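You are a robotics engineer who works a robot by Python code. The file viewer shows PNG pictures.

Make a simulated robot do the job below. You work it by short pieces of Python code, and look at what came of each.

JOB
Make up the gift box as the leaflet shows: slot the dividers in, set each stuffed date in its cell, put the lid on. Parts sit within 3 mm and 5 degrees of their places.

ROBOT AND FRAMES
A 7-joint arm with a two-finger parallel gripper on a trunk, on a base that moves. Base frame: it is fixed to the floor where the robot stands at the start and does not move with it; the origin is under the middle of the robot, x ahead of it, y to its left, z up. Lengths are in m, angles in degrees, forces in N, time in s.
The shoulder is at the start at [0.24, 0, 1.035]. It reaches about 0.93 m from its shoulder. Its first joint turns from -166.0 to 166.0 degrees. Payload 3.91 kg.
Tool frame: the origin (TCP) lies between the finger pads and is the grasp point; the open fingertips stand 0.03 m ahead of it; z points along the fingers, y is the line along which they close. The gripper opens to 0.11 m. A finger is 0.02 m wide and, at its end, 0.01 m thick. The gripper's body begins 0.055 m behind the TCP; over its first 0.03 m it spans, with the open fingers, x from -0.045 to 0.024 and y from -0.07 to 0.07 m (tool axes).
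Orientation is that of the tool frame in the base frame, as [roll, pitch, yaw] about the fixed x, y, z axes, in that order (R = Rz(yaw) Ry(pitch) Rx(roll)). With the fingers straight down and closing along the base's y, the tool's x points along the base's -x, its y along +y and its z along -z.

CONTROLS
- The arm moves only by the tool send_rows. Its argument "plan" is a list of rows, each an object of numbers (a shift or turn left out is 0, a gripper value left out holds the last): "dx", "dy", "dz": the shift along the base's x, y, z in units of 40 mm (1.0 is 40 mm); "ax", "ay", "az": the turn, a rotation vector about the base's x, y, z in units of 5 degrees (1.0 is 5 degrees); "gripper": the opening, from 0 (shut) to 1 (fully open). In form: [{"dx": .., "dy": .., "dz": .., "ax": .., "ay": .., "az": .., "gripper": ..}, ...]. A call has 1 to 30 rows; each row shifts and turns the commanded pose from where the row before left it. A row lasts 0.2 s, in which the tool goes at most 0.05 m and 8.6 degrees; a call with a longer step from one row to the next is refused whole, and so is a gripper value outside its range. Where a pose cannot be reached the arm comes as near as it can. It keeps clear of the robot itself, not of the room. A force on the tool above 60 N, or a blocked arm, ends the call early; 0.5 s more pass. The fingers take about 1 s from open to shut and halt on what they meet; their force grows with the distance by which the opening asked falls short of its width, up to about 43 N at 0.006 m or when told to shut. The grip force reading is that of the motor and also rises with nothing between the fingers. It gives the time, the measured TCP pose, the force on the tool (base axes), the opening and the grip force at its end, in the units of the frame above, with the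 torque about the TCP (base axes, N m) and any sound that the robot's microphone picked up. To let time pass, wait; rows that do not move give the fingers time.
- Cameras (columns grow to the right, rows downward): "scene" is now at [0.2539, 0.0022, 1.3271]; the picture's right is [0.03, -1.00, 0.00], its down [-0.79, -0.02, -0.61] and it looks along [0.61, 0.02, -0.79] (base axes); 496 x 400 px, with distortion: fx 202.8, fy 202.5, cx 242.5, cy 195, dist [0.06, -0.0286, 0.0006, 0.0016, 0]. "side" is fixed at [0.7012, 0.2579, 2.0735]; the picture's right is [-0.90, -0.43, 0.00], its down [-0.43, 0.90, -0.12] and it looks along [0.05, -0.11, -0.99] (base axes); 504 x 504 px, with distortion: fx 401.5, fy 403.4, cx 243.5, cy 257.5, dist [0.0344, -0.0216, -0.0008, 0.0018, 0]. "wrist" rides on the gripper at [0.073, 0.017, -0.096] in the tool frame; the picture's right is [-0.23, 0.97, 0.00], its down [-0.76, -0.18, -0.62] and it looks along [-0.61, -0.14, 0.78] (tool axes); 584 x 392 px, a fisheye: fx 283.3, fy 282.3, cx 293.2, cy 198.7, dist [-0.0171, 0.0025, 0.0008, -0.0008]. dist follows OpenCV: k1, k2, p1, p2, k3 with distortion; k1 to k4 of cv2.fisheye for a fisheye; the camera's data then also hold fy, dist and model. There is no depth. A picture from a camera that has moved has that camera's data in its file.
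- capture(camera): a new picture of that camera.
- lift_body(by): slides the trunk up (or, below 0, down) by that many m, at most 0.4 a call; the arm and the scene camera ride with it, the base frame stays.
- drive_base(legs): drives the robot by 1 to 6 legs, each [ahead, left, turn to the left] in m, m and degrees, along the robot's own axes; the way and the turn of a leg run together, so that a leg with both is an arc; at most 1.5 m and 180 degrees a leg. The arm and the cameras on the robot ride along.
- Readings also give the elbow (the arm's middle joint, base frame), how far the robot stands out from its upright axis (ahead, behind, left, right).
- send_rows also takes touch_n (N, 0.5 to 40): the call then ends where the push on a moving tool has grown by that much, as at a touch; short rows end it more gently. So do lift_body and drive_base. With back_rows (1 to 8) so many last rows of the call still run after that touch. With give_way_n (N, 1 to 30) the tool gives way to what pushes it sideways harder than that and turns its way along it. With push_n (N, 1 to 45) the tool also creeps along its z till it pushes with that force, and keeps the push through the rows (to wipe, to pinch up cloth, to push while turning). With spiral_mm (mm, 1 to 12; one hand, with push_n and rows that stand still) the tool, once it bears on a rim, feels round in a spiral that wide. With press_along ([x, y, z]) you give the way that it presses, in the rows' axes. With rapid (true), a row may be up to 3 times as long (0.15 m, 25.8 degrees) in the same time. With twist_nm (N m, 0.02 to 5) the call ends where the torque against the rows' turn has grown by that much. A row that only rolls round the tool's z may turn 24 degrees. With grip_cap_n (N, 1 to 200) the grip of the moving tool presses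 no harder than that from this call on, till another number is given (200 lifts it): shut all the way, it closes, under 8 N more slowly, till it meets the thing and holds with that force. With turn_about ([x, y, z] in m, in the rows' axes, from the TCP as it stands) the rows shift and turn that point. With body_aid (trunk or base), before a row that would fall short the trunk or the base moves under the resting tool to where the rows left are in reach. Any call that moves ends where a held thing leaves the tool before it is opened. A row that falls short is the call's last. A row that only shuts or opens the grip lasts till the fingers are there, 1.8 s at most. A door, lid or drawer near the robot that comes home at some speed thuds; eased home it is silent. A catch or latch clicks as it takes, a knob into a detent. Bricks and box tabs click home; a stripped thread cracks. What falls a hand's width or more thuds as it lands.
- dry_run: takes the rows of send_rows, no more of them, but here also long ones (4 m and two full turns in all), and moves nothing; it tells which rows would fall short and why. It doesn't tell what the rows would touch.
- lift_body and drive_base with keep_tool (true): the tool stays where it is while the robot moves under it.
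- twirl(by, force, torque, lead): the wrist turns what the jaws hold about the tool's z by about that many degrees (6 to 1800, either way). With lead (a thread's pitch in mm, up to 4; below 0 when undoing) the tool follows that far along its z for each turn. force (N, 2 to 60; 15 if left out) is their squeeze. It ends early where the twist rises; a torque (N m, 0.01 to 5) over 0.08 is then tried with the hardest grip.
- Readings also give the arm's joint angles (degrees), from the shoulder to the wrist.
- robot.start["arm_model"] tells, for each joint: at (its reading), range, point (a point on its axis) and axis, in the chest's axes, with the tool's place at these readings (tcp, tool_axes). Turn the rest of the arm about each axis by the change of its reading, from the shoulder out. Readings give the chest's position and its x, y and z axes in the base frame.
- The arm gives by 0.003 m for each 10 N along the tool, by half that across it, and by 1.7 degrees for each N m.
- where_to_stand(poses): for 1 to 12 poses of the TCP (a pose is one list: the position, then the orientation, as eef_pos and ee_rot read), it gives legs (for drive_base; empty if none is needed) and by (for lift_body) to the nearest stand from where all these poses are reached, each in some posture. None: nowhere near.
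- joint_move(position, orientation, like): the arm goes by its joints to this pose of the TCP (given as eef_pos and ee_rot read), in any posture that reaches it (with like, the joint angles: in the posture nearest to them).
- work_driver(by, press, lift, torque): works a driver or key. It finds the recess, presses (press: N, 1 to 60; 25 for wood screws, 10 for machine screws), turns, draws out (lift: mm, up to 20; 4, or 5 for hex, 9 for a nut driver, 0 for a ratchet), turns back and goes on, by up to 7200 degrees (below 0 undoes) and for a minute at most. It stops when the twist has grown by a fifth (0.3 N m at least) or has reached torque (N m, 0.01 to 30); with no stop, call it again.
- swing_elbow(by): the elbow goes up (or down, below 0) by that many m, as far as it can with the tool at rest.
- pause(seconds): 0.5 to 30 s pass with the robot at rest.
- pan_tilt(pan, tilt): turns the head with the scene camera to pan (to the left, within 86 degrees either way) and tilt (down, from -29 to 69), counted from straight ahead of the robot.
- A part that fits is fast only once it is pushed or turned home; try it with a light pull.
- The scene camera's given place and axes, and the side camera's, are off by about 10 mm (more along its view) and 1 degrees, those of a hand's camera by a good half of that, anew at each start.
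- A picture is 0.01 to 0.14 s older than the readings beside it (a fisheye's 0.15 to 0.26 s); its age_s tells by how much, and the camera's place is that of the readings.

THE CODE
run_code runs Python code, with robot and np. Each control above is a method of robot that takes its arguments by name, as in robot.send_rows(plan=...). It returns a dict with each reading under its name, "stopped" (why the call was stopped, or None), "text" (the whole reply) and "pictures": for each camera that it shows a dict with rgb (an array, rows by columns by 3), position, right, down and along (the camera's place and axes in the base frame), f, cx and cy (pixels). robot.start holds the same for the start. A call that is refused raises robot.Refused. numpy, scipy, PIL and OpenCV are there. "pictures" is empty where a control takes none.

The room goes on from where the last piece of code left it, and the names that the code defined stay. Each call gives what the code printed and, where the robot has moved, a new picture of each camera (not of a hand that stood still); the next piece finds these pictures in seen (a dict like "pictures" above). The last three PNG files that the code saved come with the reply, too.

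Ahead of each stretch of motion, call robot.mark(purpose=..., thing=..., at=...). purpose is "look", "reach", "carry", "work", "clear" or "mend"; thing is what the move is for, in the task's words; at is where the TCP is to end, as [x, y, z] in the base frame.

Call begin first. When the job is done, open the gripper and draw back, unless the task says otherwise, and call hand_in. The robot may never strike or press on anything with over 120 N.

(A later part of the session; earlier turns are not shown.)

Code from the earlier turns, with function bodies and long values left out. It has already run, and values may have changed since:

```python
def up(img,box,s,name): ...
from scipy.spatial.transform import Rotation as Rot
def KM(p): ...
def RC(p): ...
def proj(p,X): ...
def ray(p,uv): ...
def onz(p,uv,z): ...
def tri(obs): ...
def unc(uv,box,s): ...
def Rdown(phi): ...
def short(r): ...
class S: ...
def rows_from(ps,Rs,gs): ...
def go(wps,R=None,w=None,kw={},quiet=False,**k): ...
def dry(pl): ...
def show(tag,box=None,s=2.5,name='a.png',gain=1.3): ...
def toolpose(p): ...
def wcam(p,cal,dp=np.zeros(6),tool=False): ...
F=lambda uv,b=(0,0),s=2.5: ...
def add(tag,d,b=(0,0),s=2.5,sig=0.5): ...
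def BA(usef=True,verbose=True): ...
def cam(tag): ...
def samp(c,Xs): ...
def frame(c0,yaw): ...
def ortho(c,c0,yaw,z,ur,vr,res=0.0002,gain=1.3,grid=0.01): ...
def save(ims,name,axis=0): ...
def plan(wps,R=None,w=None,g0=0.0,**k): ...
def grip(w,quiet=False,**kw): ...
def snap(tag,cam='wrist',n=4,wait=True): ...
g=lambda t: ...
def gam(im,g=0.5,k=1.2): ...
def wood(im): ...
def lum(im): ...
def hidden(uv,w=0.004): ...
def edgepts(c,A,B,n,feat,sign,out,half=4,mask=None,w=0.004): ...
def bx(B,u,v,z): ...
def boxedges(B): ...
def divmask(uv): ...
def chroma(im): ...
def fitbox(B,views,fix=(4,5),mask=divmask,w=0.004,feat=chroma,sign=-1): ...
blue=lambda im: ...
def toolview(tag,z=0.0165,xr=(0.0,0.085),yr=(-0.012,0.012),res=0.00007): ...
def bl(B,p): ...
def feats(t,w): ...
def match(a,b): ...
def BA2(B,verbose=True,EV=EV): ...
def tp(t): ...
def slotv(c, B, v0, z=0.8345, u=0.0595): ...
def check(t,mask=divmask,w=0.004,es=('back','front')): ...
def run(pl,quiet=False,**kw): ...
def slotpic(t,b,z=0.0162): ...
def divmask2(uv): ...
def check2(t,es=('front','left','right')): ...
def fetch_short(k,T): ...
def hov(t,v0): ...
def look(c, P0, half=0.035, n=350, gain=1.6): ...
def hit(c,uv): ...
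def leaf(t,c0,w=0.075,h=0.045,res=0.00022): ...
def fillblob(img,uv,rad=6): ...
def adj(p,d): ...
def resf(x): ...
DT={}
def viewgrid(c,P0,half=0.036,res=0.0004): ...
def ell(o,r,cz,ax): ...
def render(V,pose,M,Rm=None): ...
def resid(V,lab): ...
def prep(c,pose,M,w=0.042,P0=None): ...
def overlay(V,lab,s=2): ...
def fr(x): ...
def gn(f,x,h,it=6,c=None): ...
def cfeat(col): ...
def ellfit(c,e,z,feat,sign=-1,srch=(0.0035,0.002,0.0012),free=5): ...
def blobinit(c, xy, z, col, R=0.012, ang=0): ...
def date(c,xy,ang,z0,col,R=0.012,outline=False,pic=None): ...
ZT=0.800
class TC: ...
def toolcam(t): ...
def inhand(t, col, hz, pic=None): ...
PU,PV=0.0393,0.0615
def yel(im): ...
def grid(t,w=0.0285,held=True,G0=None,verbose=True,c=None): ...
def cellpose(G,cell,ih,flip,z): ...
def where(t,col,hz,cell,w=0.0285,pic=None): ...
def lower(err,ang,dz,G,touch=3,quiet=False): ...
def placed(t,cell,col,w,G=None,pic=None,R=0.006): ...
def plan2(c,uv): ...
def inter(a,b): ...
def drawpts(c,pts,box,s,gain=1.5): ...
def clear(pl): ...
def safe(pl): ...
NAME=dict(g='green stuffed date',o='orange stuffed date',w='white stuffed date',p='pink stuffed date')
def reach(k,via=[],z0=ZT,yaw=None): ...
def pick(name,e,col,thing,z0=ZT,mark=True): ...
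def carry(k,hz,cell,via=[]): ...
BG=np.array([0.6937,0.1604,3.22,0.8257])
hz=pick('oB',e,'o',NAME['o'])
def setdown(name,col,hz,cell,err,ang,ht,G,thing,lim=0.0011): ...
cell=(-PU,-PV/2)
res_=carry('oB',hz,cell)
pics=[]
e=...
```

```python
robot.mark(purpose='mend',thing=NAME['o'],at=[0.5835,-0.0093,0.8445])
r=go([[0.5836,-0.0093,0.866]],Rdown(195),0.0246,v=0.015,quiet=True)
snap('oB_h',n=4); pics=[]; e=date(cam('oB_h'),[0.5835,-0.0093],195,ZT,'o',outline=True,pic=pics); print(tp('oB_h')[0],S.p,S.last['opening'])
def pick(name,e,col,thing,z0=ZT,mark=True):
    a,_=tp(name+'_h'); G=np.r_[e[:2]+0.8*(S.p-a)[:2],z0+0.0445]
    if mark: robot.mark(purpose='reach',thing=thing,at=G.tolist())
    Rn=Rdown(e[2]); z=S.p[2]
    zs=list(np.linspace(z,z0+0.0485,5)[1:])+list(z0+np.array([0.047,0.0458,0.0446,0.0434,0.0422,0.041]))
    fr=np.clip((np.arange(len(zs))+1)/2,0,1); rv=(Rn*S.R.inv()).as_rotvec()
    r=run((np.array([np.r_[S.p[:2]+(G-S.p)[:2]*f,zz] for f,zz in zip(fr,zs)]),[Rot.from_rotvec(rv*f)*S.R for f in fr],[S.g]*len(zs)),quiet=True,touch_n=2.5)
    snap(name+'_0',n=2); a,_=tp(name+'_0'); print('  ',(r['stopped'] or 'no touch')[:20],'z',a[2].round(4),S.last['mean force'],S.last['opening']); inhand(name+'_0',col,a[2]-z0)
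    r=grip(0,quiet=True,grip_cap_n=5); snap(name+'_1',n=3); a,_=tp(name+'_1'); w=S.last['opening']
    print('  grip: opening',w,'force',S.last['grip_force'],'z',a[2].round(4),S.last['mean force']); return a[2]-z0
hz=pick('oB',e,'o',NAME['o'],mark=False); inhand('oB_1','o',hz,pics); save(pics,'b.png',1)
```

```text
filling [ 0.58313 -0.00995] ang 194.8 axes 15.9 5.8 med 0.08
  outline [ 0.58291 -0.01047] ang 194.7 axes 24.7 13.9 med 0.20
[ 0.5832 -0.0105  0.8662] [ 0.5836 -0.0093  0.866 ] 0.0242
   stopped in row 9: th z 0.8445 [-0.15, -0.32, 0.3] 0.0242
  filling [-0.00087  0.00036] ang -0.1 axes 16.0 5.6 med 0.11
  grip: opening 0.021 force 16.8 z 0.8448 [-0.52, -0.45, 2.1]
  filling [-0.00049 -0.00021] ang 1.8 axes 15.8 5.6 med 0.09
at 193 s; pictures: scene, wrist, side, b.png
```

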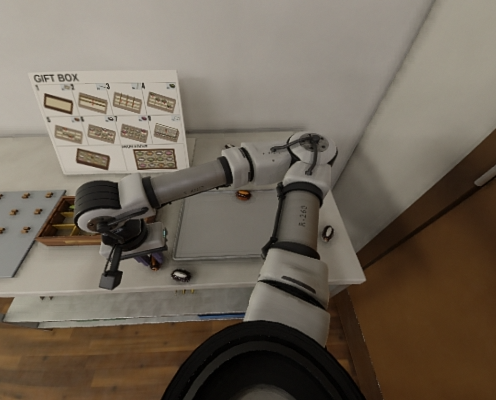

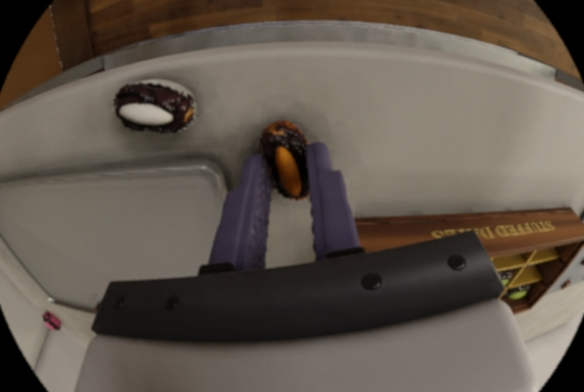

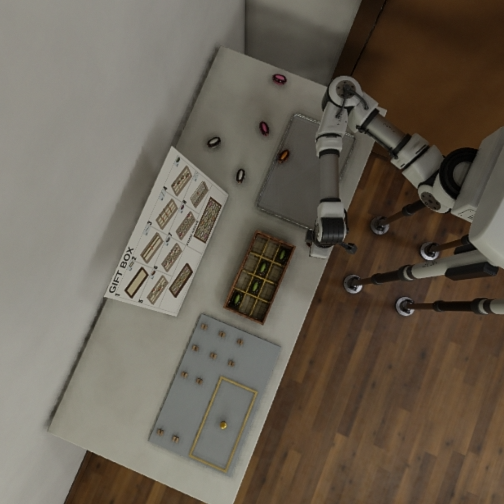

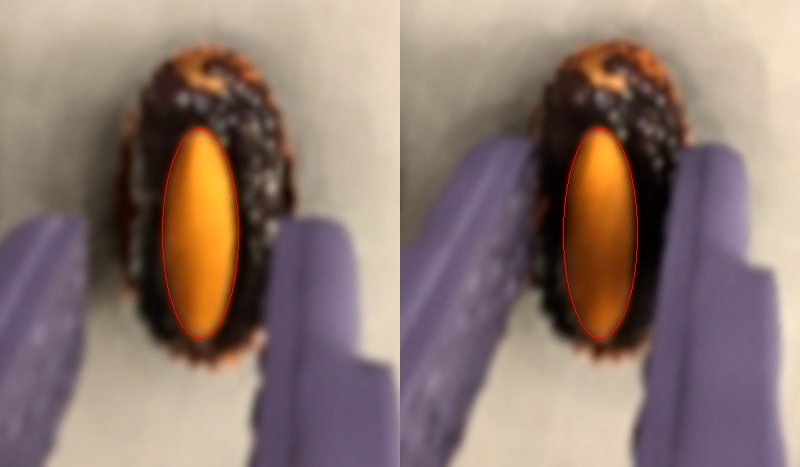

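```python
r=grip(0,quiet=True,grip_cap_n=4); print(r['opening'],r['grip_force'],r['force'])
r=go([S.p+[0,0,0.004]],n=2,quiet=True); print(r['stopped'],r['opening'],r['grip_force'],r['force'])
if not r['stopped']:
    snap('oB_2',n=3); print(S.last['opening'],S.last['grip_force']); inhand('oB_2','o',hz)
    robot.pause(seconds=1.5); snap('oB_3',n=3); print(S.last['stopped'],S.last['opening'],S.last['grip_force']); inhand('oB_3','o',hz)
```

```text
0.021 5.9 [0.8, -0.6, 3.3]
None 0.0211 5.7 [-0.4, 0.2, -0.7]
0.0211 6.0
  filling [-0.00051 -0.0002 ] ang 1.9 axes 15.8 5.6 med 0.09
None 0.0211 5.5
  filling [-0.00046 -0.0002 ] ang 1.9 axes 15.8 5.6 med 0.10
at 197 s; pictures: scene, wrist, side
```

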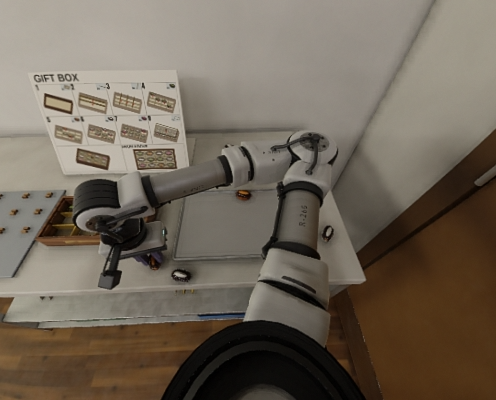

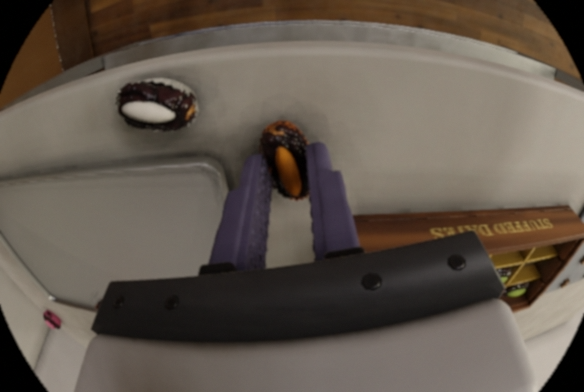

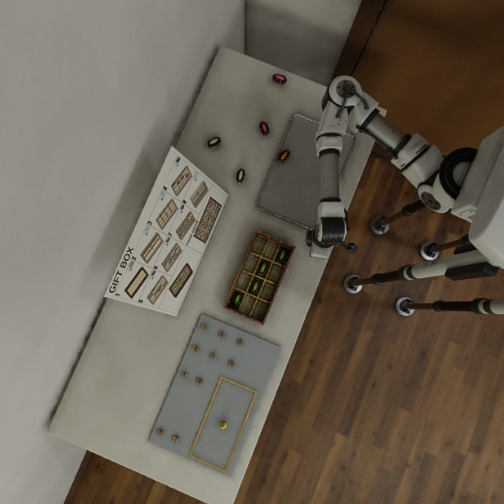

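```python
def carry(k,hz,cell,via=[],tag='_1'):
    col=k[0]; w=S.last['opening']; pics=[]; ih=inhand(k+tag,col,hz,pics)
    assert 0.0205<w<0.0235,w
    outer=abs(cell[0])>0.01; zc=0.902
    T,phi=cellpose(BG,(cell[0]-np.sign(cell[0])*0.0007,cell[1]),ih,1,0.879 if outer else 0.870)
    robot.mark(purpose='carry',thing=NAME[col],at=[T[0],T[1],0.868 if outer else 0.859])
    r=run(safe(plan([np.r_[S.p[:2],zc]]+[np.r_[v[:2],zc] for v in via]+[np.r_[T[:2],zc],T],Rdown(phi),v=0.03,rad=0.018,rot=(0.1,0.88),wmax=7)),quiet=True)
    assert not r['stopped'],r['stopped']
    snap(k+'_4',n=4); print('  opening',S.last['opening']); return where(k+'_4',col,hz,cell,w=w)
res_=carry('oB',hz,cell,tag='_3')
setdown('oB','o',hz,cell,*res_,NAME['o'])
```

```text
filling [-0.00046 -0.0002 ] ang 1.9 axes 15.8 5.6 med 0.10
  path 22 rows; every row is in reach ; clear of leaflet, wall (np.float64(0.195), np.float64(0.418))
  opening 0.0211
  grid [0.69369 0.16152 2.83651 0.82565] n 66 42 med 0.01
  filling [-0.00059  0.00014] ang 1.5 axes 16.0 5.6 med 0.11
  date off its place: du -0.52 dv -2.21 ang 0.0; tips over dividers 22.6
  lowered: None [-0.4, -0.7, -0.1]
  grid [0.69406 0.16087 2.91159 0.8256 ] n 65 43 med 0.01
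  filling [-0.00056  0.00014] ang 1.6 axes 15.9 5.6 med 0.12
  date off its place: du 0.51 dv 0.50 ang 0.1; tips over dividers 12.4
  opened 0.024 [-0.2, -0.6, 0.9]
  grid [0.69409 0.16086 2.91138 0.82552] n 65 41 med 0.00
  filling [0.65676 0.12829] ang 93.0 axes 15.9 5.7 med 0.09
  placed o (-39,-31): du 0.36 dv 0.12 ang 0.1
at 205 s; pictures: scene, wrist, side, a.png
```

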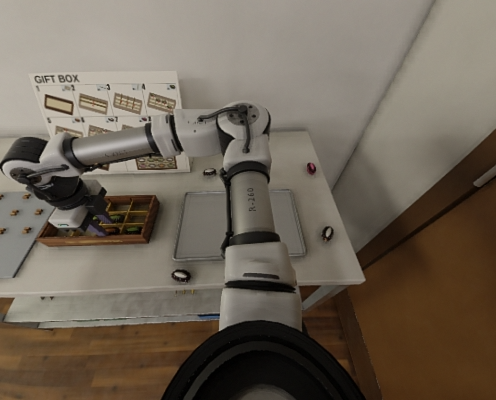

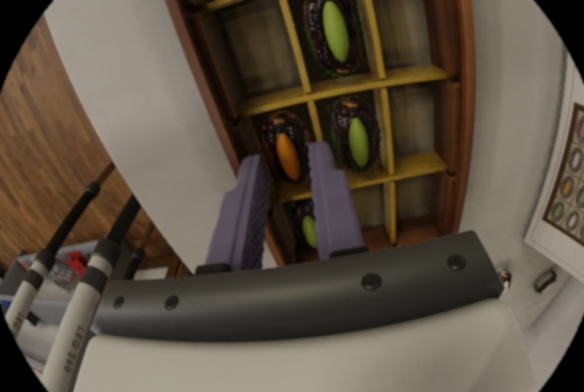

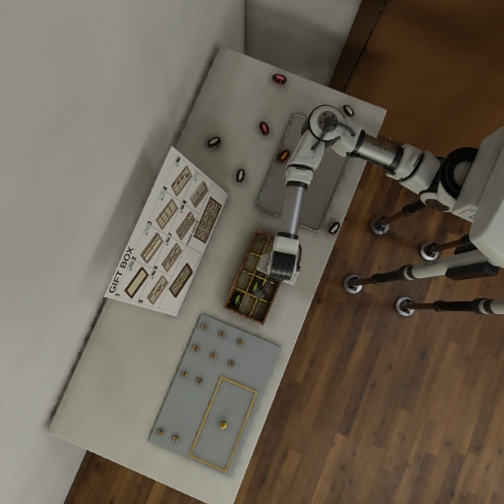

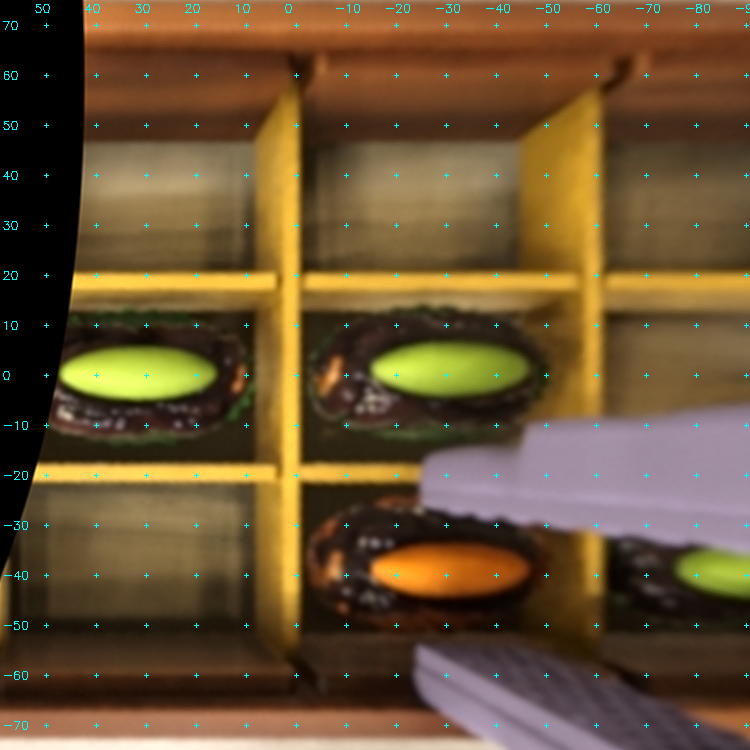

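```python
BG=np.array([0.6940,0.1610,2.95,0.8256])
def reach(k,via=[],z0=ZT,yaw=None):
    col=k[0]; d=DT[k]; yaw=d[2] if yaw is None else yaw
    robot.mark(purpose='reach',thing=NAME[col],at=[d[0],d[1],z0+0.045])
    w=None if 0.0238<S.last['opening']<0.0254 else 0.0246
    r=run(safe(plan([np.r_[S.p[:2],0.905]]+[np.r_[v[:2],0.905] for v in via]+[[d[0],d[1],0.905],[d[0],d[1],z0+0.067]],Rdown(yaw),w,g0=0.4,v=0.04,rad=0.025,rot=(0.12,0.92))),quiet=True)
    assert not r['stopped'],r['stopped']
    snap(k+'_h',n=4); pics=[]; e=date(cam(k+'_h'),d[:2],yaw,z0,col,outline=True,pic=pics); print('  at',tp(k+'_h')[0],S.p,S.last['opening'],r['joint angles']); save(pics,'b.png'); return e
def pick(name,e,col,thing,z0=ZT,mark=True):
    a,_=tp(name+'_h'); G=np.r_[e[:2]+0.8*(S.p-a)[:2],z0+0.0445]
    if mark: robot.mark(purpose='reach',thing=thing,at=G.tolist())
    Rn=Rdown(e[2]); z=S.p[2]
    zs=list(np.linspace(z,z0+0.0485,5)[1:])+list(z0+np.array([0.047,0.0458,0.0446,0.0434,0.0422,0.041]))
    fr=np.clip((np.arange(len(zs))+1)/2,0,1); rv=(Rn*S.R.inv()).as_rotvec()
    r=run((np.array([np.r_[S.p[:2]+(G-S.p)[:2]*f,zz] for f,zz in zip(fr,zs)]),[Rot.from_rotvec(rv*f)*S.R for f in fr],[S.g]*len(zs)),quiet=True,touch_n=2.5)
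    snap(name+'_0',n=2); a,_=tp(name+'_0'); print('  ',(r['stopped'] or 'no touch')[:20],'z',a[2].round(4),S.last['mean force'],S.last['opening']); inhand(name+'_0',col,0.0447)
    assert r['stopped']
    r=grip(0,quiet=True,grip_cap_n=4); print('  grip: opening',r['opening'],'force',r['grip_force'],r['force']); return 0.0448
def hold(k,hz,cell):
    col=k[0]; robot.mark(purpose='carry',thing=NAME[col],at=bx(BG,*cell,0.865).tolist())
    r=go([S.p+[0,0,0.004]],n=2,quiet=True,kw=dict(grip_cap_n=4)); assert not r['stopped'],r['stopped']
    snap(k+'_2',n=3); w0=S.last['opening']; a=inhand(k+'_2',col,hz)
    robot.pause(seconds=0.5); snap(k+'_3',n=3); b=inhand(k+'_3',col,hz); print('  hold',w0,S.last['opening'],S.last['grip_force'],'creep mm %.2f'%((b[0]-a[0])*1e3))
    assert abs(b[0]-a[0])<0.00015 and S.last['opening']>0.0206
DT['oA']=np.array([0.7925,-0.2245,78.])
e=reach('oA',z0=ZT+0.002); hz=pick('oA',e,'o',NAME['o'],z0=ZT+0.002); cell=(PU,PV/2); hold('oA',hz,cell)
```

```text
path 13 rows; every row is in reach ; clear of leaflet, wall (np.float64(0.143), np.float64(0.3))
  filling [ 0.79238 -0.22497] ang 79.7 axes 16.1 5.8 med 0.08
  outline [ 0.79123 -0.22418] ang 79.1 axes 25.2 12.5 med 0.38
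  at [ 0.7923 -0.2239  0.8687] [ 0.7925 -0.2245  0.869 ] 0.0241 [56.3, 95.4, -87.5, 117.6, -84.1, 89.5, -16.7]
   stopped in row 6: th z 0.8492 [0.3, 0.14, 0.03] 0.0241
  filling [ 0.00225 -0.00084] ang 0.4 axes 15.7 5.6 med 0.09
  grip: opening 0.02 force 9.1 [-0.3, 1.2, 1.9]
Traceback (most recent call last):
  File "code70", line 27, in <module>
    e=reach('oA',z0=ZT+0.002); hz=pick('oA',e,'o',NAME['o'],z0=ZT+0.002); cell=(PU,PV/2); hold('oA',hz,cell)
                                                                                          ~~~~^^^^^^^^^^^^^^
  File "code70", line 22, in hold
    r=go([S.p+[0,0,0.004]],n=2,quiet=True,kw=dict(grip_cap_n=4)); assert not r['stopped'],r['stopped']
                                                                         ^^^^^^^^^^^^^^^^
AssertionError: stopped in row 2: the held thing left the tool; the commanded pose is now the measured one
at 213 s; pictures: scene, wrist, side, b.png
```

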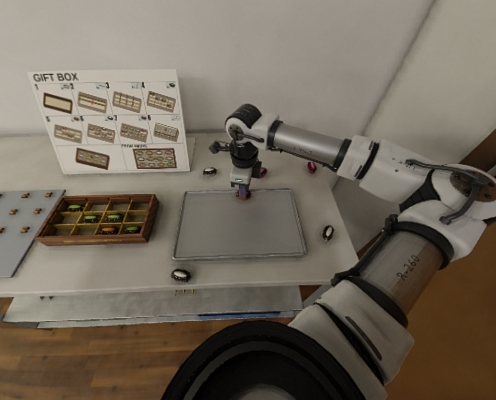

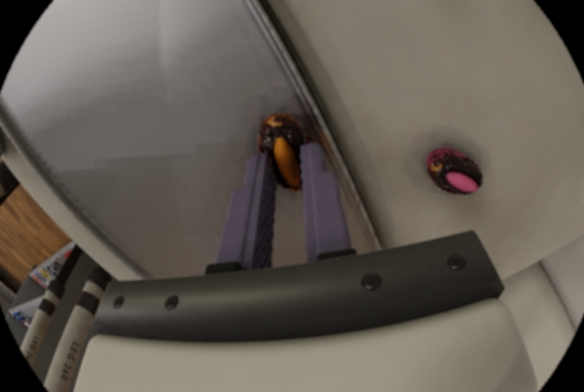

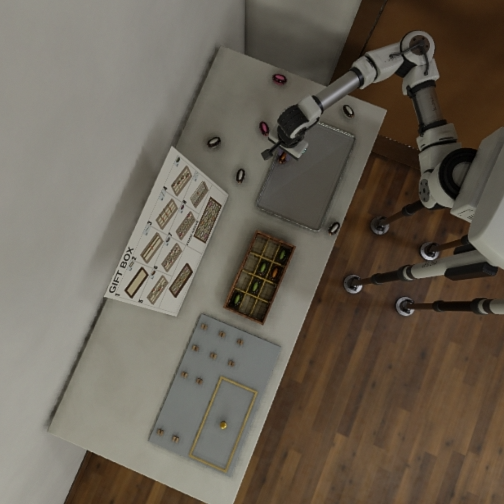

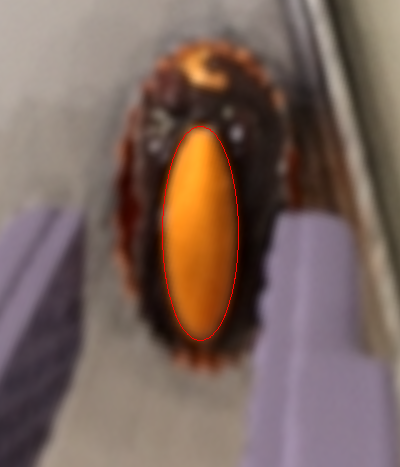

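```python
print(S.last['eef_pos'],S.last['ee_rot'],S.last['opening'])
robot.mark(purpose='mend',thing=NAME['o'],at=[0.7924,-0.225,0.846])
r=grip(0.0248,quiet=True)
snap('oA_h',n=4); pics=[]; e=date(cam('oA_h'),DT['oA'][:2],79,ZT+0.0015,'o',pic=pics); print(tp('oA_h')[0],S.p,S.last['opening'])
def pick(name,e,col,thing,z0=ZT,mark=True,pre=0.0433):
    a,_=tp(name+'_h'); G=np.r_[e[:2]+0.8*(S.p-a)[:2],z0+pre]
    if mark: robot.mark(purpose='reach',thing=thing,at=G.tolist())
    Rn=Rdown(e[2]); dz=S.p[2]-G[2]; k=max(2,int(round((dz-0.004)/0.005)))
    zs=list(np.linspace(S.p[2],G[2]+0.004,k+1)[1:])+list(G[2]+np.array([0.0022,0.001,0]))
    fr=np.clip((np.arange(len(zs))+1)/2,0,1); rv=(Rn*S.R.inv()).as_rotvec()
    r=run((np.array([np.r_[S.p[:2]+(G-S.p)[:2]*f,zz] for f,zz in zip(fr,zs)]),[Rot.from_rotvec(rv*f)*S.R for f in fr],[S.g]*len(zs)),quiet=True,touch_n=9)
    for i in range(4):
        snap(name+'_0',n=2); a,_=tp(name+'_0'); fz=S.last['mean force'][2]; print('  ',(r['stopped'] or 'ran')[:20],'z',a[2].round(4),'cmd',S.p[2].round(4),S.last['mean force'],S.last['opening']); ih=inhand(name+'_0',col,0.0445)
        if fz>1.0 or r['stopped']: break
        r=go([S.p-[0,0,0.0011]],n=1,quiet=True)
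    assert fz>1.0 or r['stopped']
    r=grip(0,quiet=True,grip_cap_n=4); print('  grip: opening',r['opening'],'force',r['grip_force'],r['force']); assert 0.0207<r['opening']<0.0228; return 0.0445
hz=pick('oA',e,'o',NAME['o'],z0=ZT+0.002,mark=False); hold('oA',hz,cell)
```

```text
[0.7921, -0.2249, 0.8531] [-179.5, -0.1, 79.3] 0.0183
  filling [ 0.79168 -0.22422] ang 82.4 axes 16.0 5.7 med 0.11
[ 0.7925 -0.2249  0.8534] [ 0.7921 -0.2249  0.8531] 0.0242
   ran z 0.8476 cmd 0.8453 [-0.48, -0.81, 4.85] 0.0242
  filling [0.00034 0.00013] ang -0.5 axes 16.1 5.6 med 0.08
  grip: opening 0.0217 force 16.6 [-0.4, -0.8, 4.6]
  filling [0.0005  0.00007] ang -1.1 axes 15.9 5.6 med 0.09
  filling [0.00053 0.00004] ang -1.1 axes 15.8 5.7 med 0.09
  hold 0.0223 0.0223 5.8 creep mm 0.02
at 220 s; pictures: scene, wrist, side
```

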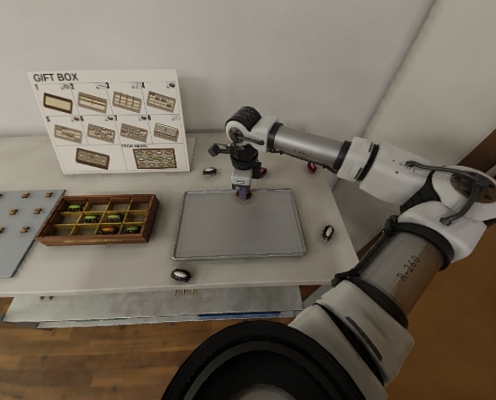

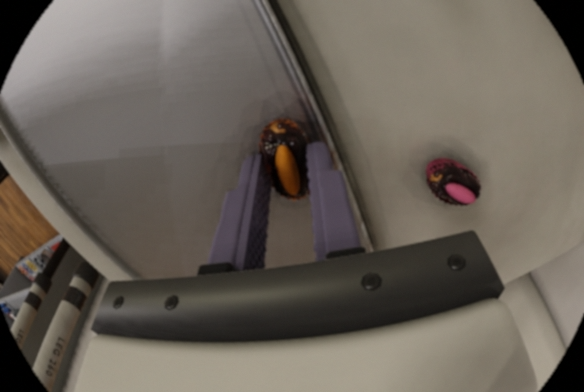

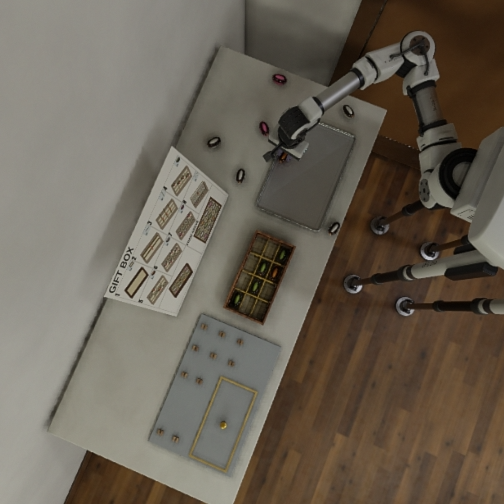

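```python
def setdown(name,col,hz,cell,err,ang,ht,G,thing,lim=0.0011):
    w=S.last['opening']; outer=abs(cell[0])>0.01; aim=np.array([-np.sign(cell[0])*0.0008,0])
    tgt=0.0125 if outer else 0.0032
    r=lower((err-aim)*0.85,ang,ht-tgt,G,touch=4,quiet=True); print('  lowered:',r['stopped'],r['force'])
    snap(name+'_5',n=4); err,ang,ht,G=where(name+'_5',col,hz,cell,w=w)
    if np.abs(err-aim).max()>lim or ht-tgt>0.003 or np.linalg.norm(err)>0.0017:
        o,eu,ev=frame(G[:2],G[2]); d=(err-aim)*0.75; T=S.p-d[0]*eu-d[1]*ev; dz=max(0,ht-tgt-0.001)
        go([T,T-[0,0,dz]] if dz>0.002 else [T-[0,0,dz]],n=3 if dz>0.002 else 2,rad=0.0003,quiet=True,kw=dict(touch_n=4))
        snap(name+'_5b',n=4); err,ang,ht,G=where(name+'_5b',col,hz,cell,w=w)
    if np.linalg.norm(err)>0.0017 or abs(ang)>2.5 or ht-tgt>0.004: print('NOT RELEASED'); return False
    robot.mark(purpose='clear',thing=thing,at=[S.p[0],S.p[1],0.905])
    r=grip(S.last['opening']+0.0032,quiet=True); print('  opened',r['opening'],r['force'])
    snap(name+'_6',n=4); pics=[]; G=placed(name+'_6',cell,col,w+0.004,pic=pics)
    save(ortho(cam(name+'_6'),G[:2],G[2],G[3]+0.0034,(-0.075,0.075),(max(-0.14,cell[1]-0.06),min(0.14,cell[1]+0.09)),0.0002,gain=1.8),'a.png'); return True
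res_=carry('oA',hz,cell,tag='_3')
setdown('oA','o',hz,cell,*res_,NAME['o'])
```

```text
filling [0.00053 0.00004] ang -1.1 axes 15.8 5.7 med 0.09
  path 19 rows; every row is in reach ; clear of leaflet, wall (np.float64(0.116), np.float64(0.302))
  opening 0.0222
  grid [0.69362 0.16037 2.84076 0.8265 ] n 70 40 med 0.08
  filling [0.00058 0.00018] ang -1.9 axes 15.8 5.7 med 0.08
  date off its place: du 0.07 dv 0.06 ang -0.6; tips over dividers 23.6
  lowered: None [0.4, 0.5, -0.9]
  grid [0.69323 0.16068 2.76616 0.82544] n 66 41 med 0.08
  filling [0.00062 0.00018] ang -1.8 axes 15.8 5.6 med 0.07
  date off its place: du -0.37 dv 0.21 ang 0.5; tips over dividers 12.4
  opened 0.034 [0.5, 0.2, -0.3]
  grid [0.69158 0.1615  2.0323  0.82513] n 69 43 med 0.14
  filling [0.7346  0.19391] ang 93.5 axes 15.9 5.5 med 0.08
  placed o (39,31): du 4.84 dv 0.12 ang 1.4
at 228 s; pictures: scene, wrist, side, a.png
```

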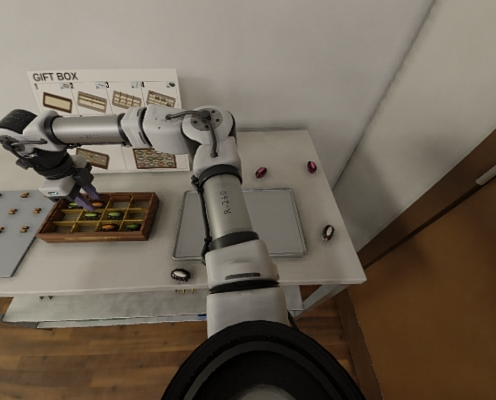

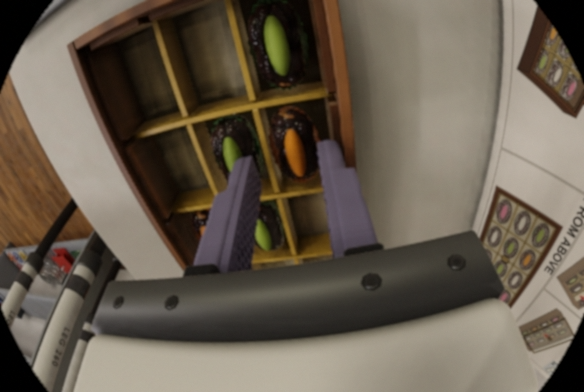

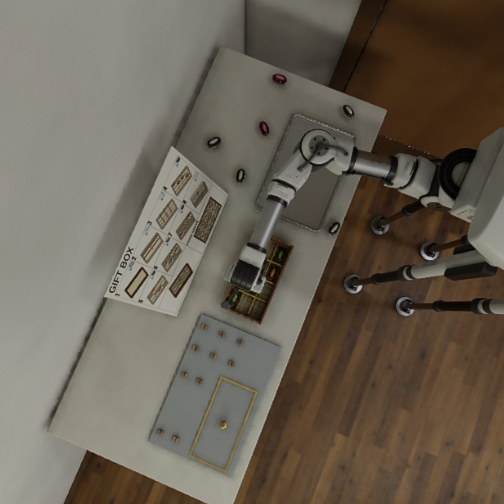

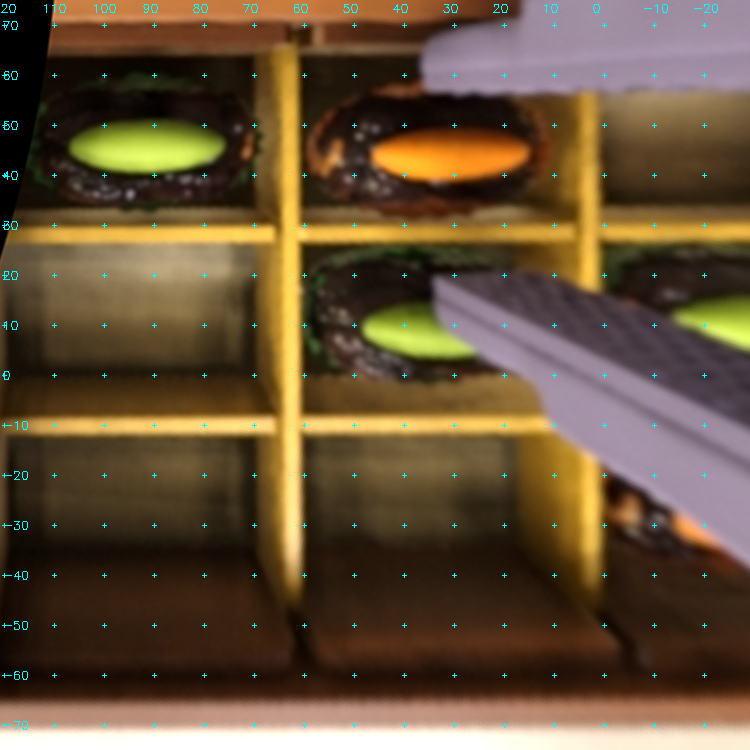

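```python
print(S.last['opening'],S.last['eef_pos'])
G0=BG.copy(); G0[0]=0.7; G0[2]=2.0
G=grid('oA_6',0.034,G0=G0); G=grid('oA_6',0.034,G0=G)
pics=[]
for cl,col in[((PU,PV/2),'o'),((PU,1.5*PV),'g')]: placed('oA_6',cl,col,0.03,G=G,pic=pics)
snap('oA_7',n=4); print(S.last['opening']); G=grid('oA_7',0.026,G0=G)
for cl,col in[((PU,PV/2),'o'),((PU,1.5*PV),'g')]: placed('oA_7',cl,col,0.03,G=G,pic=pics)
save(ortho(cam('oA_7'),G[:2],G[2],G[3]+0.0034,(-0.075,0.075),(-0.07,0.13),0.0002,gain=1.8),'a.png'); save(pics,'b.png',1)
```

```text
0.0281 [0.7312, 0.1924, 0.868]
  grid [0.69973 0.16164 2.27895 0.82476] n 61 47 med 0.00
  grid [0.69974 0.16165 2.28086 0.82477] n 61 46 med 0.01
  filling [0.73457 0.19374] ang 93.4 axes 15.9 5.5 med 0.07
  placed o (39,31): du -3.22 dv -0.07 ang 1.1
  filling [0.73404 0.25444] ang 92.8 axes 15.9 5.6 med 0.07
  placed g (39,92): du -1.33 dv -0.90 ang 0.5
0.0251
  grid [0.69973 0.16161 2.26187 0.82474] n 63 43 med 0.00
  filling [0.73464 0.19361] ang 93.5 axes 15.9 5.6 med 0.08
  placed o (39,31): du -3.16 dv -0.15 ang 1.3
  filling [0.73407 0.25442] ang 93.0 axes 15.9 5.6 med 0.07
  placed g (39,92): du -1.32 dv -0.87 ang 0.7
at 228 s; pictures: scene, wrist, side, a.png, b.png
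```

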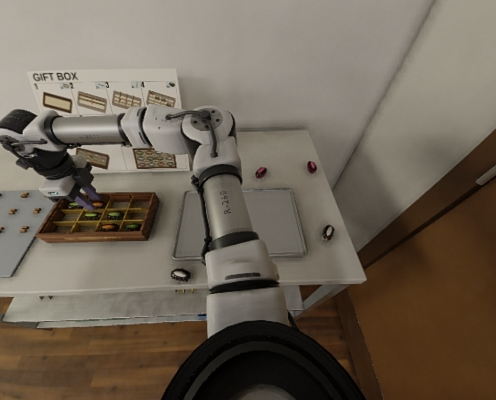

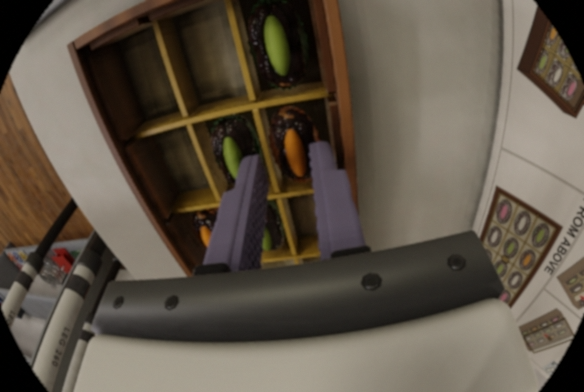

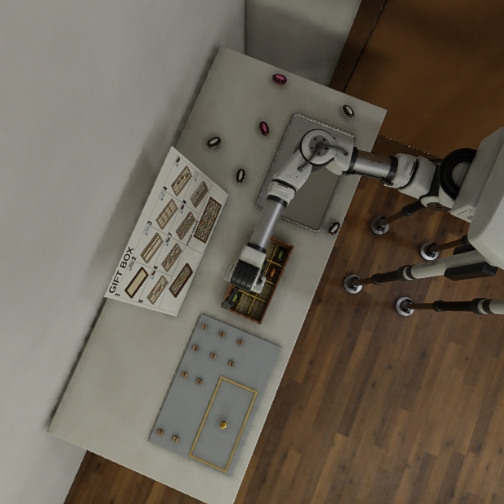

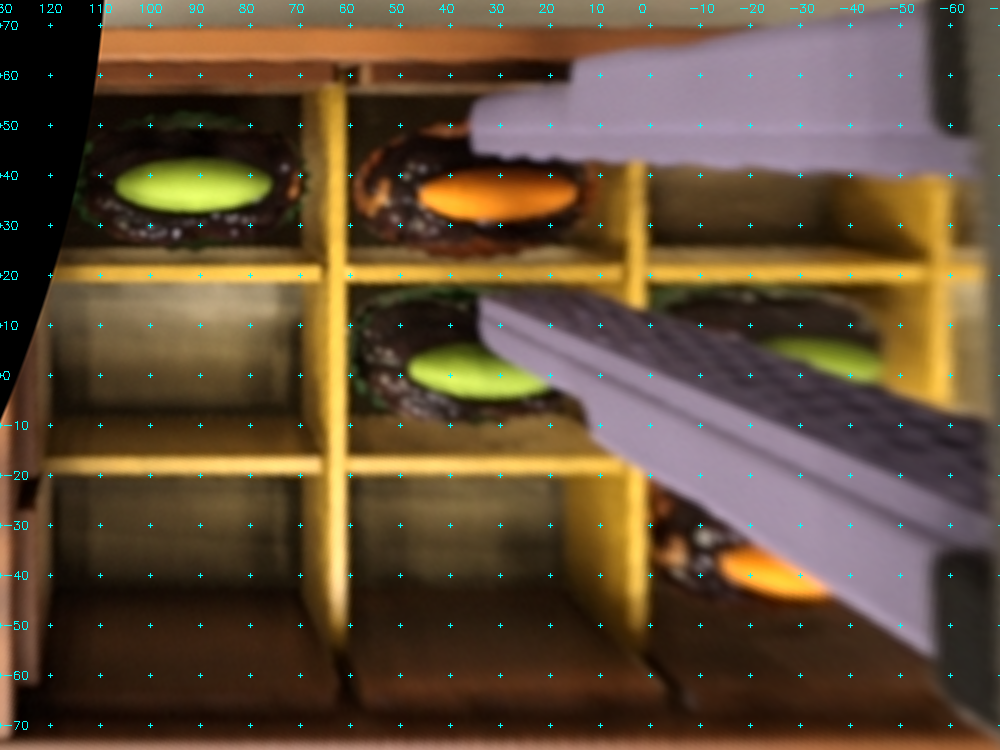

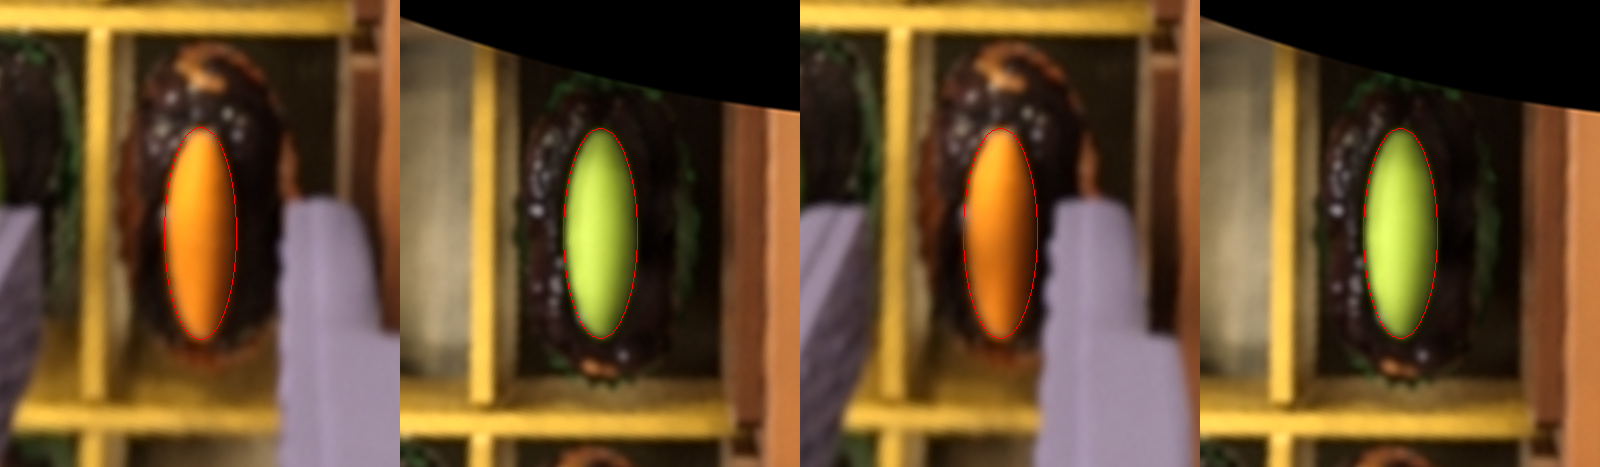

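```python
BG=G.copy(); BG[3]=0.8255
a,R=tp('oA_7'); l=bl(G,a); print(l*1e3,(a[2]-0.03-G[3])*1e3,np.degrees(np.arctan2(R[1,0],R[0,0]))-G[2])
o,eu,ev=frame(G[:2],G[2])
robot.mark(purpose='mend',thing=NAME['o'],at=bx(G,PU,PV/2,0.859).tolist())
T=S.p+eu*(PU-0.0032-l[0])+ev*(PV/2-l[1])
r=go([T],Rdown(G[2]+90),0.018,n=4,quiet=True)
def toolin(t,w):
    snap(t,n=4); G=grid(t,w); a,R=tp(t); l=bl(G,a); print('  tool',np.round((l[:2]-cell)*1e3,2),'tips %.1f'%((a[2]-0.03-G[3])*1e3),'opening',S.last['opening'],S.last['mean force']); placed(t,cell,'o',w,G=G); return G,l[:2]-cell,a[2]-0.03-G[3]
G,l,ht=toolin('oA_8',0.018)
```

```text
[ 32.1801  30.0567 867.9727] 13.234694915884804 92.78550233619313
  grid [0.69931 0.16097 2.28644 0.82589] n 65 39 med 0.01
  tool [-2.76  0.27] tips 12.9 opening 0.0193 [0.29, -0.1, -0.19]
  filling [0.73443 0.19298] ang 93.6 axes 16.0 5.6 med 0.10
  placed o (39,31): du -2.93 dv -0.17 ang 1.3
at 231 s; pictures: scene, wrist, side
```

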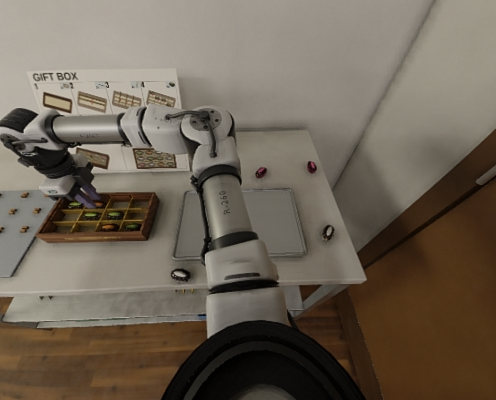

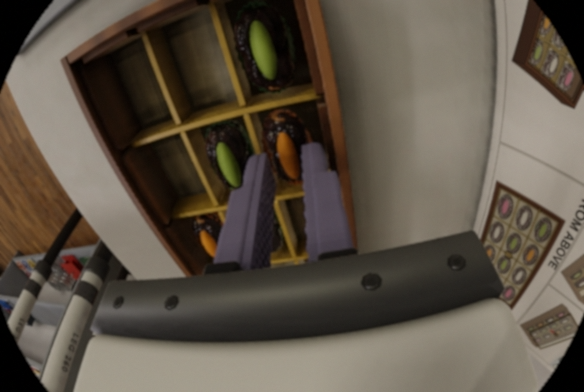

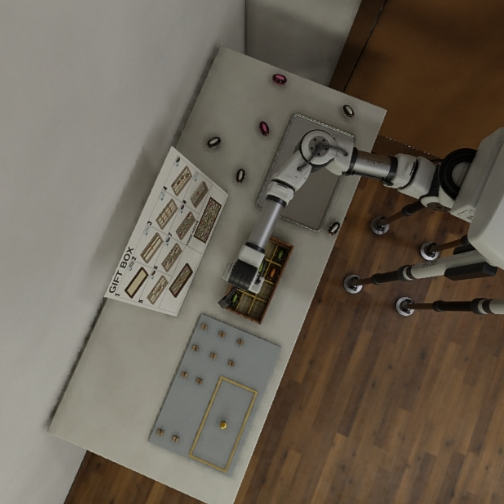

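```python
r=grip(0.0150,quiet=True); print(r['opening'])
r=go([S.p-[0,0,ht-0.0036]],n=6,quiet=True,kw=dict(touch_n=3.5)); print(r['stopped'],r['force'])
G,l,ht=toolin('oA_9',0.016)
```

```text
0.0151
None [-1.5, -0.5, 1.3]
  grid [0.69919 0.16117 2.39681 0.82495] n 63 36 med 0.07
  tool [-2.52  0.44] tips 4.8 opening 0.0155 [-0.48, -0.39, 1.57]
  filling [0.73418 0.19305] ang 93.4 axes 16.0 5.6 med 0.10
  placed o (39,31): du -3.01 dv -0.35 ang 1.0
at 234 s; pictures: scene, wrist, side
```

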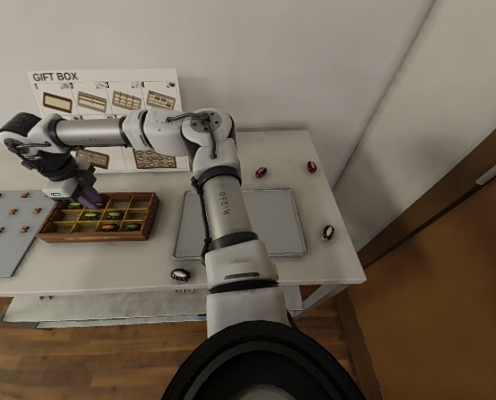

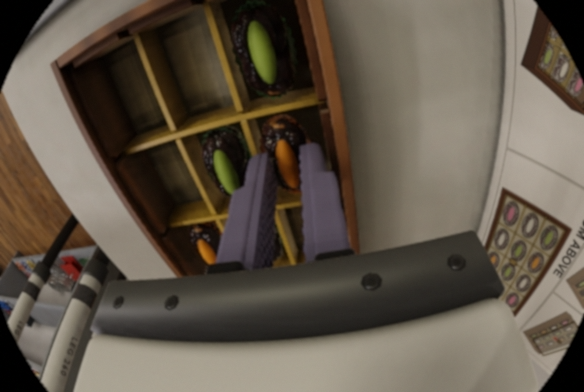

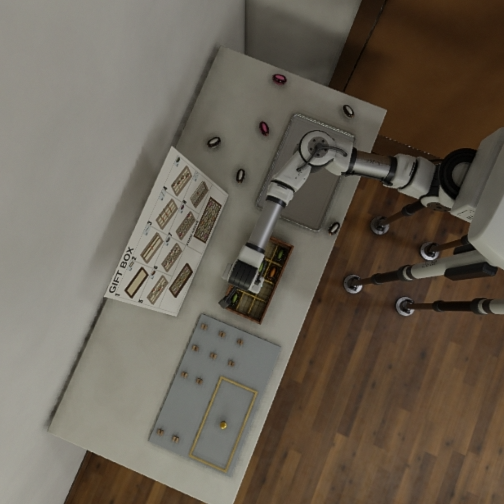

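```python
r=go([S.p+eu*0.003+[0,0,0.0003]],n=4,quiet=True); print(r['stopped'],r['force'])
G,l,ht=toolin('oA_10',0.016)
save(ortho(cam('oA_10'),G[:2],G[2],G[3]+0.0034,(-0.075,0.075),(-0.07,0.13),0.0002,gain=1.8),'a.png')
```

```text
None [0.2, -0.6, 1.3]
  grid [0.69894 0.16119 2.28338 0.82477] n 63 36 med 0.07
  tool [-0.52  0.26] tips 4.8 opening 0.015 [-0.26, 0.35, 0.31]
  filling [0.73598 0.19294] ang 93.1 axes 16.0 5.6 med 0.10
  placed o (39,31): du -1.02 dv -0.50 ang 0.8
at 235 s; pictures: scene, wrist, side, a.png
```

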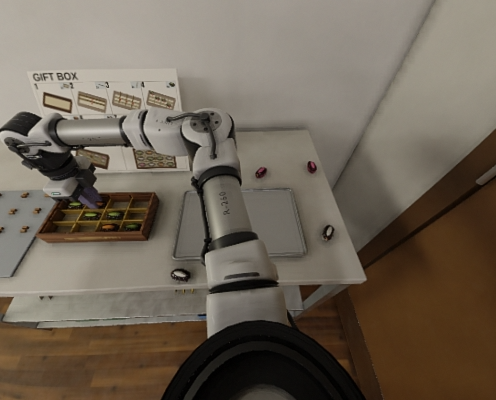

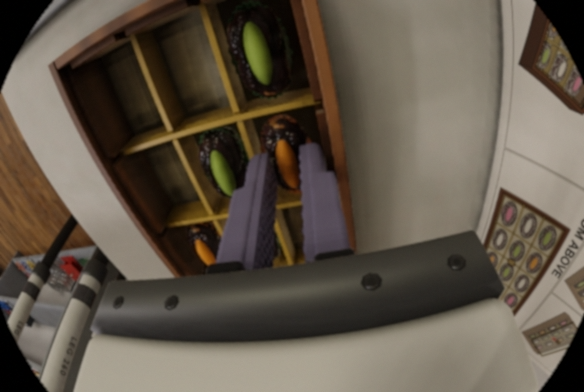

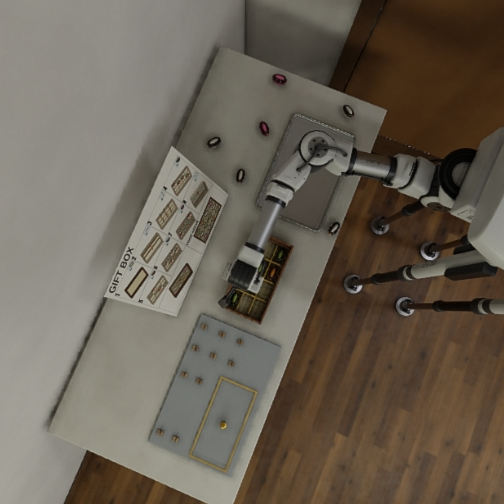

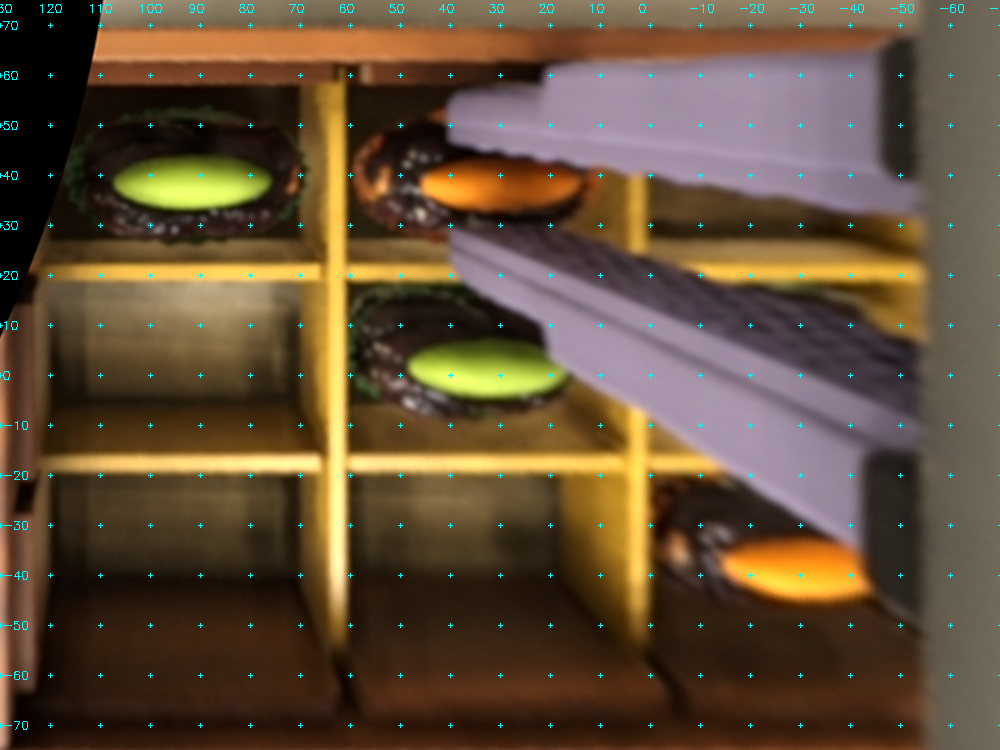

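```python
BG=np.array([0.6993,0.1612,2.3,0.8255])
def setdown(name,col,hz,cell,err,ang,ht,G,thing,lim=0.0011):
    w=S.last['opening']; outer=abs(cell[0])>0.01; aim=np.array([-np.sign(cell[0])*0.0008,0])
    tgt=0.0125 if outer else 0.0032
    r=lower((err-aim)*0.85,ang,ht-tgt,G,touch=4,quiet=True); print('  lowered:',r['stopped'],r['force'])
    snap(name+'_5',n=4); err,ang,ht,G=where(name+'_5',col,hz,cell,w=w)
    if np.abs(err-aim).max()>lim or ht-tgt>0.003 or np.linalg.norm(err)>0.0017:
        o,eu,ev=frame(G[:2],G[2]); d=(err-aim)*0.75; T=S.p-d[0]*eu-d[1]*ev; dz=max(0,ht-tgt-0.001)
        go([T,T-[0,0,dz]] if dz>0.002 else [T-[0,0,dz]],n=3 if dz>0.002 else 2,rad=0.0003,quiet=True,kw=dict(touch_n=4))
        snap(name+'_5b',n=4); err,ang,ht,G=where(name+'_5b',col,hz,cell,w=w)
    if np.linalg.norm(err)>0.0017 or abs(ang)>2.5 or ht-tgt>0.004: print('NOT RELEASED'); return False
    robot.mark(purpose='clear',thing=thing,at=[S.p[0],S.p[1],0.905])
    r=grip(S.last['opening']+0.0039,quiet=True); print('  opened',r['opening'],r['force'])
    snap(name+'_6',n=4); pics=[]; G=placed(name+'_6',cell,col,w+0.004,pic=pics)
    save(ortho(cam(name+'_6'),G[:2],G[2],G[3]+0.0034,(-0.075,0.075),(max(-0.14,cell[1]-0.06),min(0.14,cell[1]+0.09)),0.0002,gain=1.8),'a.png'); return True
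def reach(k,via=[],z0=ZT,yaw=None):
    col=k[0]; d=DT[k]; yaw=d[2] if yaw is None else yaw
    robot.mark(purpose='reach',thing=NAME[col],at=[d[0],d[1],z0+0.045])
    w=None if 0.0238<S.last['opening']<0.0263 else 0.0248
    r=run(safe(plan([np.r_[S.p[:2],0.905]]+[np.r_[v[:2],0.905] for v in via]+[[d[0],d[1],0.905],[d[0],d[1],z0+0.067]],Rdown(yaw),w,g0=0.4,v=0.04,rad=0.025,rot=(0.12,0.92))),quiet=True)
    assert not r['stopped'],r['stopped']
    snap(k+'_h',n=4); pics=[]; e=date(cam(k+'_h'),d[:2],yaw,z0,col,pic=pics); print('  at',tp(k+'_h')[0],S.p,S.last['opening'],r['joint angles']); save(pics,'b.png'); return e
e_=date(cam('oB_1'),DT['wD'][:2],DT['wD'][2],ZT+0.001,'w'); DT['wD']=e_[:3].copy()
e=reach('wD')
```

```text
filling [ 0.54856 -0.0804 ] ang 78.4 axes 15.8 5.9 med 0.09
  path 12 rows; would fall short: row 10, 11 (row 10: joint 4 at its end (1 is at the shoulder); short by 0.013 m and 1.0 degrees; the last pose is in reach with the trunk moved by -0.1 m; with body_aid the robot looks for a place from which the rows are in reach) ; clear of leaflet, wall (np.float64(0.117), np.float64(0.334))
Traceback (most recent call last):
  File "code77", line 25, in <module>
    e=reach('wD')
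  File "code77", line 21, in reach
    r=run(safe(plan([np.r_[S.p[:2],0.905]]+[np.r_[v[:2],0.905] for v in via]+[[d[0],d[1],0.905],[d[0],d[1],z0+0.067]],Rdown(yaw),w,g0=0.4,v=0.04,rad=0.025,rot=(0.12,0.92))),quiet=True)
          ~~~~^^^^^^^^^^^^^^^^^^^^^^^^^^^^^^^^^^^^^^^^^^^^^^^^^^^^^^^^^^^^^^^^^^^^^^^^^^^^^^^^^^^^^^^^^^^^^^^^^^^^^^^^^^^^^^^^^^^^^^^^^^^^^^^^^^^^^^^^^^^^^^^^^^^^^^^^^^^^^^
  File "code58", line 11, in safe
    assert t.startswith('every row') and min(c)>0.018
           ^^^^^^^^^^^^^^^^^^^^^^^^^^^^^^^^^^^^^^^^^^
AssertionError
at 235 s; pictures: scene, wrist, side
```

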